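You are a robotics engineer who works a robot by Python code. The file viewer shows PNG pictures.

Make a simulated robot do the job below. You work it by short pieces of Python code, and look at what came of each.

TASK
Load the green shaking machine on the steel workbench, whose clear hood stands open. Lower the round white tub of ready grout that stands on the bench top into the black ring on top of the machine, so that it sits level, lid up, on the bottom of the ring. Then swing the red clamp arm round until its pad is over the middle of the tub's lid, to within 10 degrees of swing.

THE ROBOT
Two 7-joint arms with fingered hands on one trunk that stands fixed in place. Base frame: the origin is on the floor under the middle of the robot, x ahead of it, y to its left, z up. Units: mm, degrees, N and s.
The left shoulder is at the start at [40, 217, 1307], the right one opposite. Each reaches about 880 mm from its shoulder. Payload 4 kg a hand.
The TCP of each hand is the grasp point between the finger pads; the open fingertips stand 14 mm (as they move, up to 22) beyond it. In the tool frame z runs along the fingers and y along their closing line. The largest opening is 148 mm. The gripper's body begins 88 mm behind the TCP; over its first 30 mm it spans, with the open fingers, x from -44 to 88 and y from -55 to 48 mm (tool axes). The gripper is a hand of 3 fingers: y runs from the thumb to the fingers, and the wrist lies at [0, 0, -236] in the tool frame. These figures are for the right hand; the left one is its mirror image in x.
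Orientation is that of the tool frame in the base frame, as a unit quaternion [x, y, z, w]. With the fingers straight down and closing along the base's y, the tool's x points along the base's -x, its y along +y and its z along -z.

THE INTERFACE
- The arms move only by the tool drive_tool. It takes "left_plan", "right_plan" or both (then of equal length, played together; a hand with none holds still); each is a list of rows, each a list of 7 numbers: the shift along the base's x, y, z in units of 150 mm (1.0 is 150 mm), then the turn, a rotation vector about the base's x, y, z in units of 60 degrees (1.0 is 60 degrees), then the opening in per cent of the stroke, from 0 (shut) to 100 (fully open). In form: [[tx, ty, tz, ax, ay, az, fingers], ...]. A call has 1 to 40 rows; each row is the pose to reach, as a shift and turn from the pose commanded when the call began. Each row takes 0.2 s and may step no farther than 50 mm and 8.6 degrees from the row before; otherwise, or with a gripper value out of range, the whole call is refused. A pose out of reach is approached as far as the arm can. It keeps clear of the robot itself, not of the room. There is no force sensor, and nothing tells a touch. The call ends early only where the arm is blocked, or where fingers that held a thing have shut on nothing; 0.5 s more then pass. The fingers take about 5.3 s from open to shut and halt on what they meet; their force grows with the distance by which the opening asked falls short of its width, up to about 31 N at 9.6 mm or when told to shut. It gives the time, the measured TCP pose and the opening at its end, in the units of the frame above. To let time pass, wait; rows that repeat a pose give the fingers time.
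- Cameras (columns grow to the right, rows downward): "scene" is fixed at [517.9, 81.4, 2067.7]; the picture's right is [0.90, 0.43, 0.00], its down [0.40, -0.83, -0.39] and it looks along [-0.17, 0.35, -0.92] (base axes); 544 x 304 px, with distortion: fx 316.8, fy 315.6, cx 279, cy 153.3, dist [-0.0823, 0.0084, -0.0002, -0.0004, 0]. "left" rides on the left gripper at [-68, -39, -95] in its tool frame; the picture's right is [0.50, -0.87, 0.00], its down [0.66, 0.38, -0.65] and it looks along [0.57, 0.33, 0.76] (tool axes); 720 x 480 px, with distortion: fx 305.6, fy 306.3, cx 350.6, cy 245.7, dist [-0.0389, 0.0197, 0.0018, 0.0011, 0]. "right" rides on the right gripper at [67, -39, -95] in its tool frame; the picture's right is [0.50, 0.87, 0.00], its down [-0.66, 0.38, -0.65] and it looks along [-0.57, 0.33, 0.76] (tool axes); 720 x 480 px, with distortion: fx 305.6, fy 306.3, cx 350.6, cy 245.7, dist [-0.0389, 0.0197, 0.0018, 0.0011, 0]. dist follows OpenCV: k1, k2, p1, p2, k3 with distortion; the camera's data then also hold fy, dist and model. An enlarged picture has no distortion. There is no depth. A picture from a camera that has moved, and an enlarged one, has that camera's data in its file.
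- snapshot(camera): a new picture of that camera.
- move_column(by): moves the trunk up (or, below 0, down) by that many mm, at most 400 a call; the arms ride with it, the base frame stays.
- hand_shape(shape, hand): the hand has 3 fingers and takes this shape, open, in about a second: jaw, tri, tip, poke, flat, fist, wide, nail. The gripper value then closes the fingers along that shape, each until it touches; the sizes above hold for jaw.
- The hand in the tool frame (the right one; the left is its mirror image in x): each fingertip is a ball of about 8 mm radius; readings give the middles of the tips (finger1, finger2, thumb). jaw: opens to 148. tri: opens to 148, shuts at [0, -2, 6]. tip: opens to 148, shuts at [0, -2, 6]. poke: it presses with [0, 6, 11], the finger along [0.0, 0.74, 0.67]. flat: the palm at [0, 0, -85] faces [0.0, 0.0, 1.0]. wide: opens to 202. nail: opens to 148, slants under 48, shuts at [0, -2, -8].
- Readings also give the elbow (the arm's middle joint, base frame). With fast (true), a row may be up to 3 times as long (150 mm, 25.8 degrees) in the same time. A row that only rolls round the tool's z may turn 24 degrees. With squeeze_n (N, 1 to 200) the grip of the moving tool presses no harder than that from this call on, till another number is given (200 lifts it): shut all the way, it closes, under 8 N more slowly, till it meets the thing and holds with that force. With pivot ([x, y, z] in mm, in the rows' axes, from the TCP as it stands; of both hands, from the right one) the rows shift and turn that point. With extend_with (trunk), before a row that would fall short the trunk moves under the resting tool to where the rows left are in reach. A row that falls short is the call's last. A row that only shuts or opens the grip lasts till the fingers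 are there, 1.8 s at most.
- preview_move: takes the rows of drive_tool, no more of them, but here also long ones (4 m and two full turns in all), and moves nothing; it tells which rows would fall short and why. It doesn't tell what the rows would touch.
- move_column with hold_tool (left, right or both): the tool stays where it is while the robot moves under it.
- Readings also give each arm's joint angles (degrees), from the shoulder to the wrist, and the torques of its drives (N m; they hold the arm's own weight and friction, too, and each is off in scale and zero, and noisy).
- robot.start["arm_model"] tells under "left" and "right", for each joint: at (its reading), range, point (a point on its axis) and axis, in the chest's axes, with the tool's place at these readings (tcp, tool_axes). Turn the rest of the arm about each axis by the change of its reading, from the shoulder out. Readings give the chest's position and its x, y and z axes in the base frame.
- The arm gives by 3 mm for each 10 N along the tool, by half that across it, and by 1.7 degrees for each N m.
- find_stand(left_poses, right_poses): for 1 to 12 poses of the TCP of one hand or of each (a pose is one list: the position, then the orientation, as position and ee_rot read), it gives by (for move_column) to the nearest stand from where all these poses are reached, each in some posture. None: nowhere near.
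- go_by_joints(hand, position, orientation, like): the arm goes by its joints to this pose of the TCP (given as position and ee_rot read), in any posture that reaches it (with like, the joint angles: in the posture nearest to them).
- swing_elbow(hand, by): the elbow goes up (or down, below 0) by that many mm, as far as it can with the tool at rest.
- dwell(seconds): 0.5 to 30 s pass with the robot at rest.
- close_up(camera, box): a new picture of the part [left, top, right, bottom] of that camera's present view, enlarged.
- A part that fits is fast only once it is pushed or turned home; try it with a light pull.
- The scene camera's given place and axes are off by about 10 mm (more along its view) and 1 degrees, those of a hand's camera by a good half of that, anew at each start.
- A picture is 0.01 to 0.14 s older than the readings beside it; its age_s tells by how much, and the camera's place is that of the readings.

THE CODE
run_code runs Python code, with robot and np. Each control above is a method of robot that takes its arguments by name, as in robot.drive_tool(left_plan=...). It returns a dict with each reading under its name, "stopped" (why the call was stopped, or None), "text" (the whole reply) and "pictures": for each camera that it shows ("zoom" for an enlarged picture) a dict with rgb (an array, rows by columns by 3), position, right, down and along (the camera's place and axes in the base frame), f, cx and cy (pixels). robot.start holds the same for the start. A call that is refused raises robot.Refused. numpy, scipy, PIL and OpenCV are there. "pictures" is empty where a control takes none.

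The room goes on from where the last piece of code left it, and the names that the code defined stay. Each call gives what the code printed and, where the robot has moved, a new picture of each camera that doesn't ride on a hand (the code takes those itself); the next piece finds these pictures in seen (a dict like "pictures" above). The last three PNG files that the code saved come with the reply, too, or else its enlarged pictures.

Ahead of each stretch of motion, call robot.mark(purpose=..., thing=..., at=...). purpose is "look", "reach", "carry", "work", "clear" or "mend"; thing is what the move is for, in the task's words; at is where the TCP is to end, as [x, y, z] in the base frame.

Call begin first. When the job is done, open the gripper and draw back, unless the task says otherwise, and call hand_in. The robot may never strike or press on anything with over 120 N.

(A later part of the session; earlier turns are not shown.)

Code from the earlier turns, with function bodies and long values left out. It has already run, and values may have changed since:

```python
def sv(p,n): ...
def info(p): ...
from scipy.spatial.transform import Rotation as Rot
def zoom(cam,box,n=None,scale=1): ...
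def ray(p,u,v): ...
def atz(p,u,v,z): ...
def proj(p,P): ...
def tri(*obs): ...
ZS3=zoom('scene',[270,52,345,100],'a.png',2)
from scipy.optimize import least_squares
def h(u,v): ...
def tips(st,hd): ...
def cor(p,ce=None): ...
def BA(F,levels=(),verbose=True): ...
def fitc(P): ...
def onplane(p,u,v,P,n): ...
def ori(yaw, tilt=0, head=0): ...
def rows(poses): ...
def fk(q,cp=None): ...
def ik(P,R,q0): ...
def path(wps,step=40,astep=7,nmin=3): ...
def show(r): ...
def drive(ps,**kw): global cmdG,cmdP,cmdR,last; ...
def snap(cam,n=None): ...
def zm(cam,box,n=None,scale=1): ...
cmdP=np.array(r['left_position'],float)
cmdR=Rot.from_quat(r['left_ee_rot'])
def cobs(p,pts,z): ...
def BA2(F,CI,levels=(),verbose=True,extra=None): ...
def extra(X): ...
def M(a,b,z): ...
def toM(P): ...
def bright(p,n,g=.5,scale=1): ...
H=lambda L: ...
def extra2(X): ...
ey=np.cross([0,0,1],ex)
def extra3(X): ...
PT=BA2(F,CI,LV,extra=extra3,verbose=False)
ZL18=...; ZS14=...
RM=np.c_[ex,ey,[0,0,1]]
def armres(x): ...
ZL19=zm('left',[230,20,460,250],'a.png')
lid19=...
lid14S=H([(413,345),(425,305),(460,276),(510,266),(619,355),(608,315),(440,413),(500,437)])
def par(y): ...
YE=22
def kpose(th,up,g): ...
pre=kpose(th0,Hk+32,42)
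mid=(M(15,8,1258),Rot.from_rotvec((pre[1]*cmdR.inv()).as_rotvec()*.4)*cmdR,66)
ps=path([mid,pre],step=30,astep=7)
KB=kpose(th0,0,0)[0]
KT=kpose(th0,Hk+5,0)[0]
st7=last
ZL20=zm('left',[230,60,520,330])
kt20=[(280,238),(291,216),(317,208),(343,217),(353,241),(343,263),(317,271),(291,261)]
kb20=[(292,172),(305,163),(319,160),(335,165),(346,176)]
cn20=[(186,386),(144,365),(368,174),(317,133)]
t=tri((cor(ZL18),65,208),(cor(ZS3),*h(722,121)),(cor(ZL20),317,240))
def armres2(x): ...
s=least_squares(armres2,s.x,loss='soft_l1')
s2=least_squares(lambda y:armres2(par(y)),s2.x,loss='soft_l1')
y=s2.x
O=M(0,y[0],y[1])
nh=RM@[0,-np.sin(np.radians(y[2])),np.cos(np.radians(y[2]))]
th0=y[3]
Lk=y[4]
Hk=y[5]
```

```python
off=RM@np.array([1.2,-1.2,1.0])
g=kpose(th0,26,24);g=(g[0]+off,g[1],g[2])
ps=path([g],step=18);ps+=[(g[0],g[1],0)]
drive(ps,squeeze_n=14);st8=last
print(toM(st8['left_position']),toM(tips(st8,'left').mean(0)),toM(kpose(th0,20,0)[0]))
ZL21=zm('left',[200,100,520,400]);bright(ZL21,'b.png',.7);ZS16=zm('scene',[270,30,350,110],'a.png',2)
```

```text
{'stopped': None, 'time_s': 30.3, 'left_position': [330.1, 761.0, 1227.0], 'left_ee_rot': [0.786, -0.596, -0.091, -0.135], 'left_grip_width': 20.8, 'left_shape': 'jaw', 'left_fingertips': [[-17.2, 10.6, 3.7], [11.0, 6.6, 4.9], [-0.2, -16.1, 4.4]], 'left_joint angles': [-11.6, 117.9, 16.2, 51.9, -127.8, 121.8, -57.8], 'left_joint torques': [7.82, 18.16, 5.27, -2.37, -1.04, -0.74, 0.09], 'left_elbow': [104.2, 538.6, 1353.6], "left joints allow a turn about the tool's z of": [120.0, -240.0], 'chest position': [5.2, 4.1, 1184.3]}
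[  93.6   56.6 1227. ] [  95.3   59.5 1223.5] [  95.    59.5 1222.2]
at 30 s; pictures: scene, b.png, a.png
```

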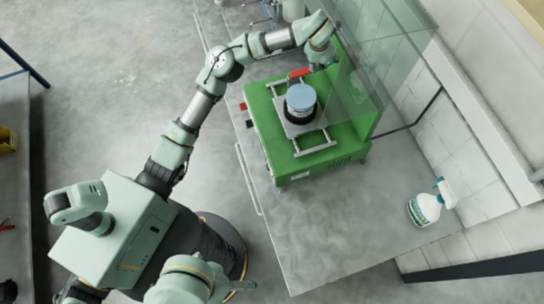

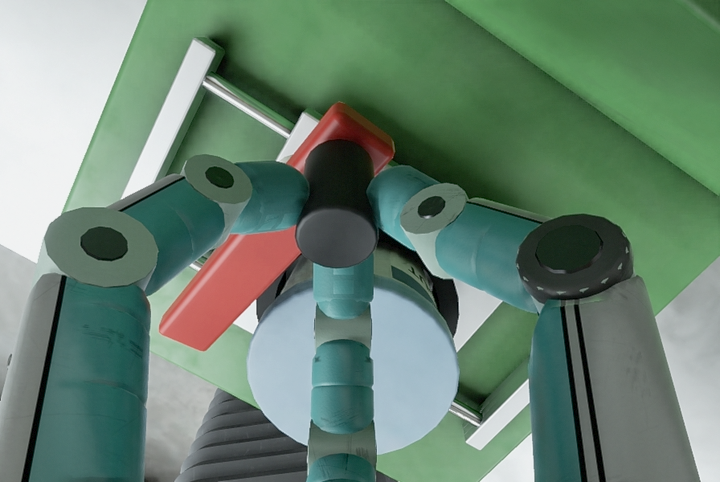

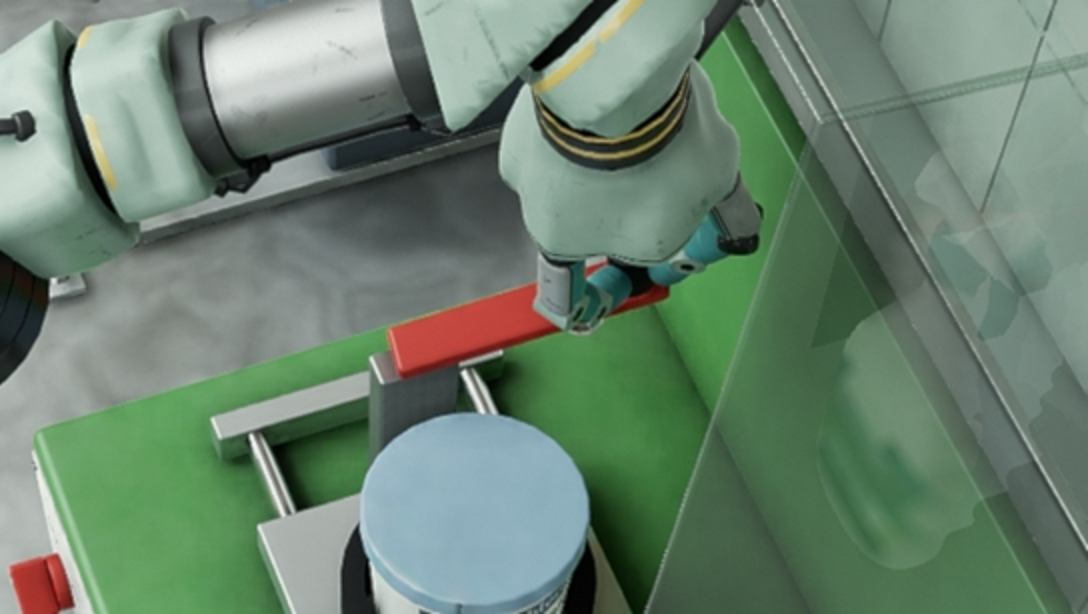

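```python
GP,GR=np.array(st8['left_position'])*.5+cmdP*.5,cmdR
def sw(th):
    Rh=Rot.from_rotvec(nh*np.radians(th-th0));return (O+Rh.apply(GP-O),Rh*GR,0)
def ease(a,b,n):
    k=np.arange(n);v=np.minimum(1,np.minimum(k+1,n-k)/2.);return a+(b-a)*np.cumsum(v)/v.sum()
robot.mark(purpose='work',thing='red clamp arm',at=list(sw(0)[0].round(0)))
drive([sw(t) for t in ease(th0,48,7)])
print(toM(last['left_position']),toM(cmdP))
ZL22=zm('left',[200,100,520,400]);bright(ZL22,'b.png',.7);ZS17=zm('scene',[270,40,350,120],'a.png',2)
```

```text
{'stopped': None, 'time_s': 32.2, 'left_position': [348.2, 707.1, 1214.5], 'left_ee_rot': [-0.564, 0.819, 0.06, 0.085], 'left_grip_width': 20.1, 'left_shape': 'jaw', 'left_fingertips': [[-17.3, 11.3, 3.9], [8.8, 6.1, 4.5], [-0.3, -14.2, 4.5]], 'left_joint angles': [-8.4, 117.1, 15.2, 59.8, -120.9, 123.6, -87.3], 'left_joint torques': [6.18, 17.18, 6.07, -0.74, 0.89, 0.19, 0.0], 'left_elbow': [93.7, 539.2, 1356.9], "left joints allow a turn about the tool's z of": [80.0, -280.0], 'chest position': [2.7, 2.9, 1184.9]}
[  68.2    5.7 1214.5] [  69.4    3.  1214.6]
at 32 s; pictures: scene, b.png, a.png
```

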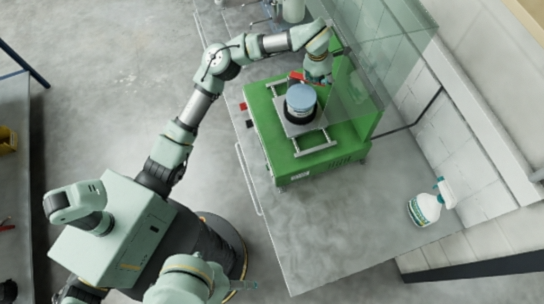

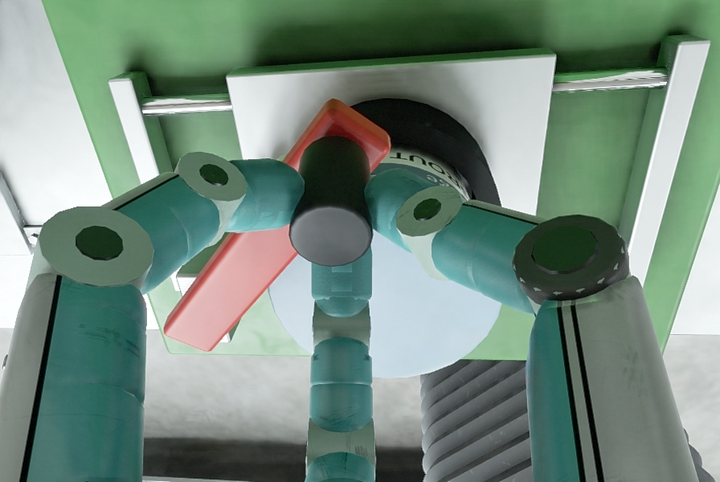

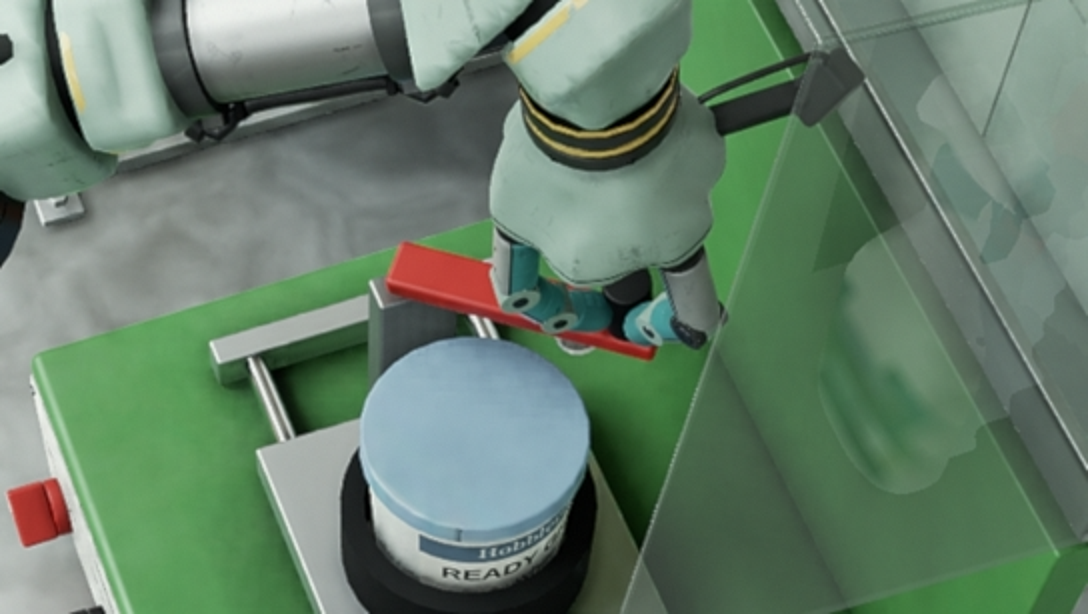

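```python
drive([sw(t) for t in ease(48,-0.5,9)]);st9=last
print(toM(last['left_position']),toM(cmdP),toM(tips(last,'left').mean(0)))
ZL23=zm('left',[200,60,520,400]);bright(ZL23,'b.png',.7);ZS18=zm('scene',[265,45,345,125],'a.png',2)
```

```text
{'stopped': None, 'time_s': 34.5, 'left_position': [320.4, 639.2, 1207.4], 'left_ee_rot': [-0.191, 0.982, 0.004, 0.004], 'left_grip_width': 20.8, 'left_shape': 'jaw', 'left_fingertips': [[-19.0, 12.4, 3.4], [7.5, 6.8, 4.8], [-0.4, -13.5, 4.5]], 'left_joint angles': [1.5, 118.8, 5.0, 70.7, -112.6, 131.1, -131.0], 'left_joint torques': [4.21, 15.76, 6.14, 0.01, 2.35, 2.15, -0.05], 'left_elbow': [64.8, 533.5, 1366.0], "left joints allow a turn about the tool's z of": [40.0, -320.0], 'chest position': [4.3, 4.6, 1184.2]}
[   0.5  -22.5 1207.4] [  -2.1  -26.4 1207.3] [   5.   -22.3 1203.2]
at 34 s; pictures: scene, b.png, a.png
```

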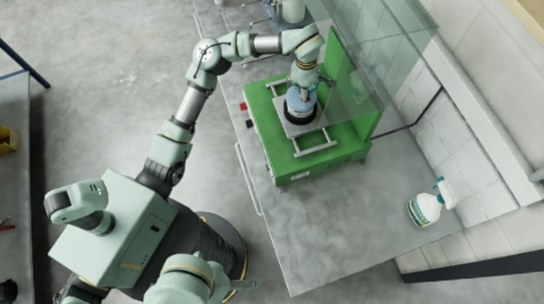

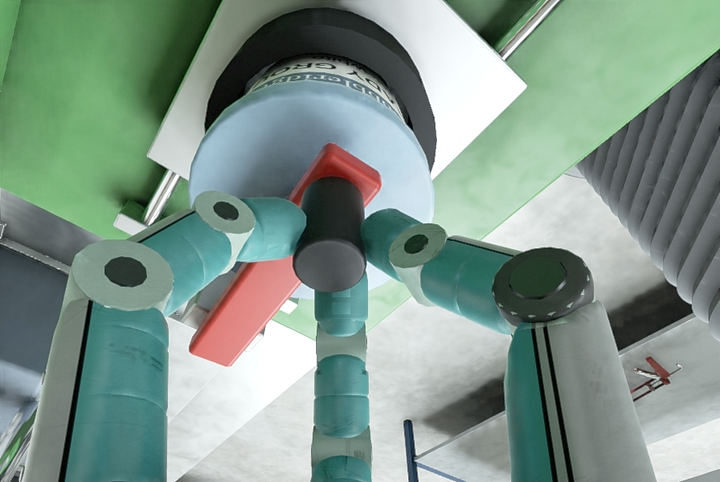

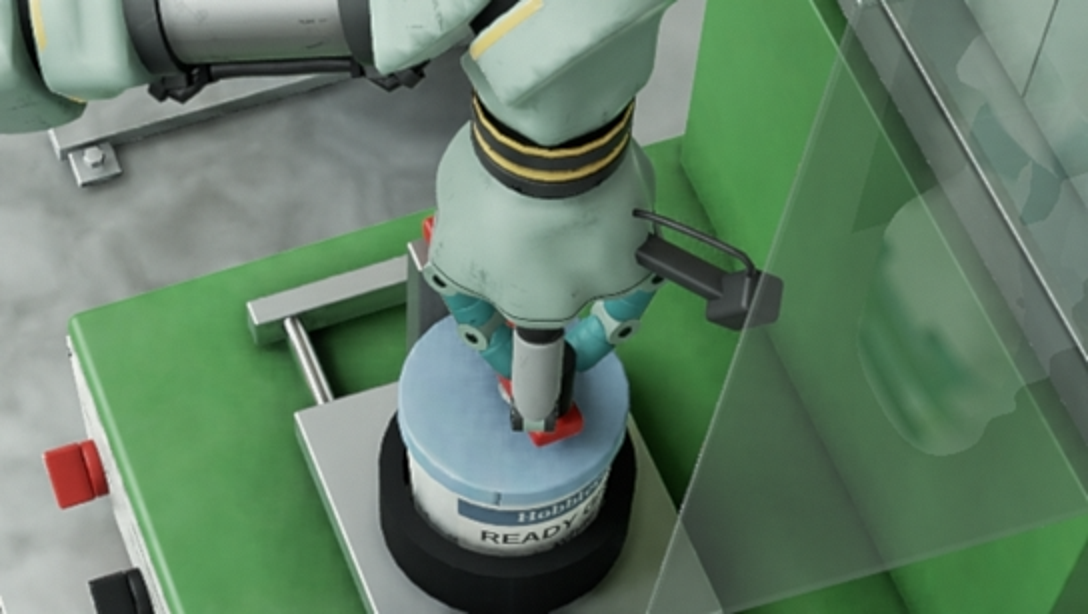

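```python
c=[toM(atz(cor(ZL23),*q,1181)) for q in [(327,148),(381,183),(189,349),(229,367)]];print(c)
d=(c[0]+c[1]-c[2]-c[3]);print(np.degrees(np.arctan2(d[0],-d[1])))
print([toM(atz(cor(ZS18),*h(*q),1181)) for q in [(532,438),(583,420)]])
print('lid',fitc([toM(atz(cor(ZS18),*h(*q),1156)) for q in [(399,395),(410,355),(445,320),(629,400),(620,365),(425,463),(500,492),(590,467)]]))
print('plate',toM(atz(cor(ZS18),*h(294,412),1055.2)),toM(PT['plB']))
```

```text
[array([  19.3,  -36.9, 1181. ]), array([  -3.1,  -37.9, 1181. ]), array([  11.5,   90. , 1181. ]), array([ -10.8,   90.8, 1181. ])]
3.4702596321655976
[array([  -7.2,  -40.4, 1181. ]), array([  17.2,  -39.4, 1181. ])]
lid (array([-0.4, -1.5]), np.float64(52.0), 0.76)
plate [ -79.2   89.5 1055.2] [ -79.4   89.2 1055.3]
at 34 s; pictures: none, as the robot has not moved
```

```python
END=M(-190,-20,1330)
robot.mark(purpose='clear',thing='red clamp arm',at=list(END.round(0)))
P=cmdP+RM@[1.5,2.5,0]
drive([(P,cmdR,0),(P,cmdR,36)])
ZL24=zm('left',[200,60,520,400]);bright(ZL24,'b.png',.7)
```

```text
{'stopped': None, 'time_s': 36.1, 'left_position': [318.7, 637.0, 1205.9], 'left_ee_rot': [-0.187, 0.982, 0.0, 0.001], 'left_grip_width': 54.7, 'left_shape': 'jaw', 'left_fingertips': [[-30.9, 18.0, 5.6], [29.0, 17.1, 5.5], [0.2, -35.1, 6.0]], 'left_joint angles': [1.3, 118.7, 4.6, 70.2, -112.2, 131.4, -132.1], 'left_joint torques': [5.19, 16.73, 6.2, -2.47, 0.06, -0.04, 0.05], 'left_elbow': [66.0, 537.0, 1361.7], "left joints allow a turn about the tool's z of": [40.0, -320.0], 'chest position': [4.0, 3.0, 1184.6]}
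at 36 s; pictures: scene, b.png
```

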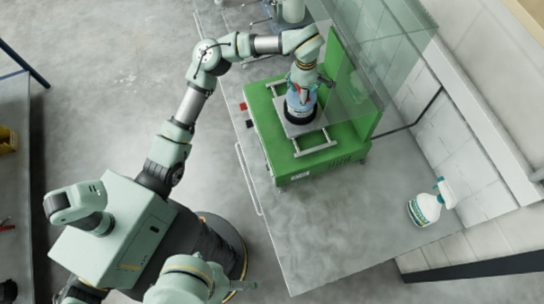

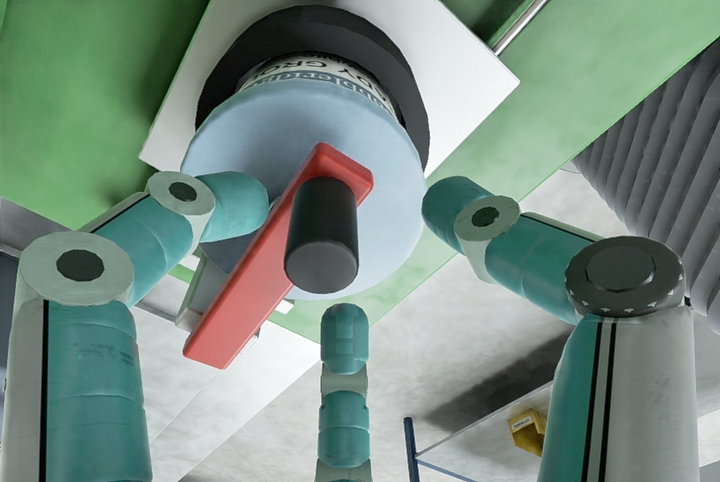

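```python
END=M(-200,-25,1262)
robot.mark(purpose='clear',thing='red clamp arm',at=list(END.round(0)))
ps=path([(cmdP+[0,0,36],cmdR,44),(M(-25,-24,1257),cmdR,56),(END,cmdR,100)],step=30)
pv=robot.preview_move(left_plan=rows(ps));print(len(ps),pv['text'])
if pv['text'].startswith('every'):
    drive(ps);ZS19=zm('scene',[272,65,332,130],'a.png',2);ZS20=zm('scene',[200,0,480,304],'b.png',2)
```

```text
11 every row is in reach
left fingertips at the last pose, as now bent (base frame): [[202.0, 523.0, 1256.0], [146.0, 500.0, 1255.0], [192.0, 463.0, 1255.0]]
{'stopped': None, 'time_s': 38.8, 'left_position': [178.9, 494.0, 1262.1], 'left_ee_rot': [-0.187, 0.982, 0.0, 0.001], 'left_grip_width': 148.1, 'left_shape': 'jaw', 'left_fingertips': [[-70.6, 40.7, 6.0], [70.9, 41.6, 5.2], [0.6, -81.1, 6.5]], 'left_joint angles': [38.4, 130.0, -10.0, 106.5, -103.5, 141.8, -117.1], 'left_joint torques': [-0.86, 9.96, 5.31, -3.26, 0.09, 0.07, 0.11], 'left_elbow': [-79.6, 499.5, 1385.2], "left joints allow a turn about the tool's z of": [50.0, -300.0], 'chest position': [2.9, 2.3, 1184.7]}
at 39 s; pictures: scene, a.png, b.png
```

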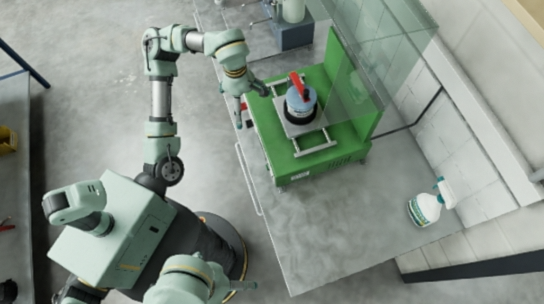

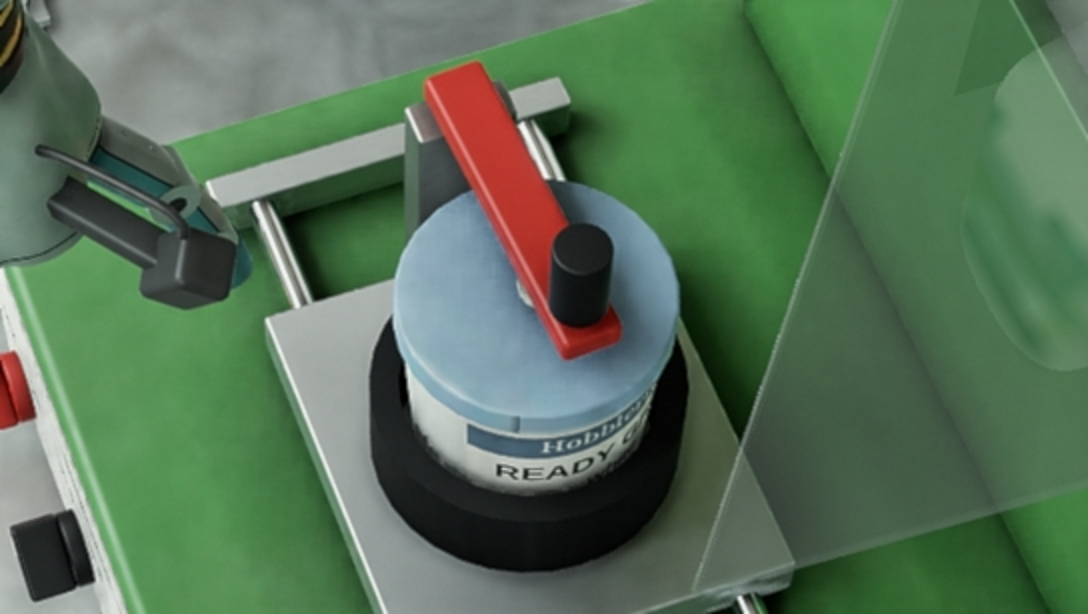

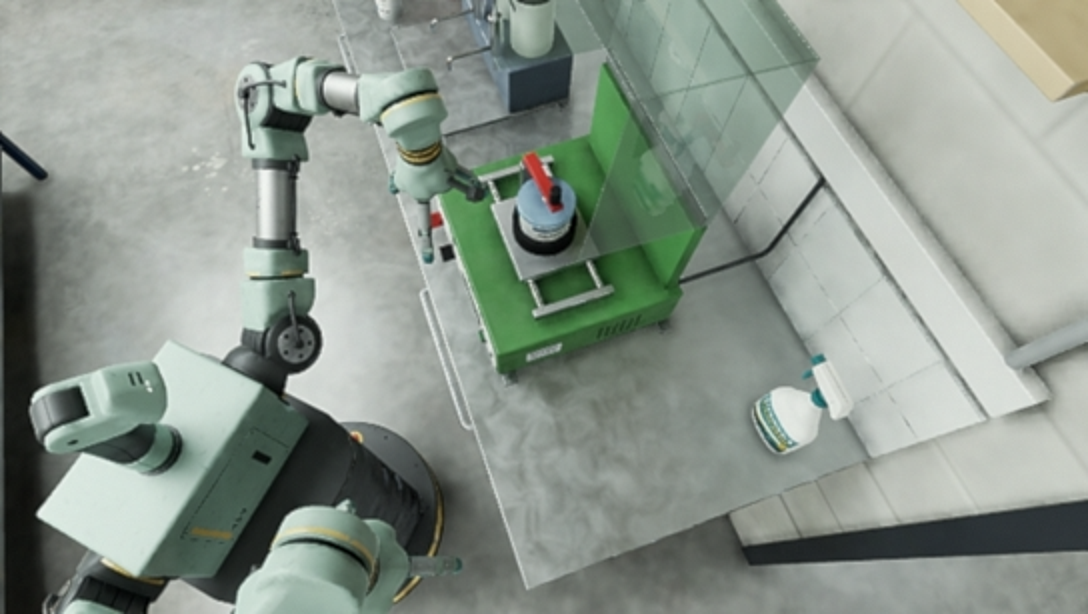

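```python
c=[toM(atz(cor(ZS19),*h(*q),1180)) for q in [(564,348),(622,324),(426,81),(478,61)]];print(c)
d=(c[0]+c[1]-c[2]-c[3]);print('swing',np.degrees(np.arctan2(d[0],-d[1])))
print('lid',fitc([toM(atz(cor(ZS19),*h(*q),1156)) for q in [(394,300),(408,245),(450,202),(600,191),(655,235),(679,295),(430,385),(520,418),(620,395)]]))
print('hood',toM(atz(cor(ZS19),*h(692,589),1286.6)),toM(PT['hoodtip']))
```

```text
[array([  -5.1,  -40.1, 1180. ]), array([  17.9,  -37.8, 1180. ]), array([ -11.1,   86.5, 1180. ]), array([  10.2,   88.4, 1180. ])]
swing 3.101997992068183
lid (array([-0.4, -1.6]), np.float64(52.6), 0.69)
hood [ -29.9 -195.6 1286.6] [ -29.6 -196.1 1286.6]
at 39 s; pictures: none, as the robot has not moved
```

Request:
hand_in()

```text
Handed in.
```

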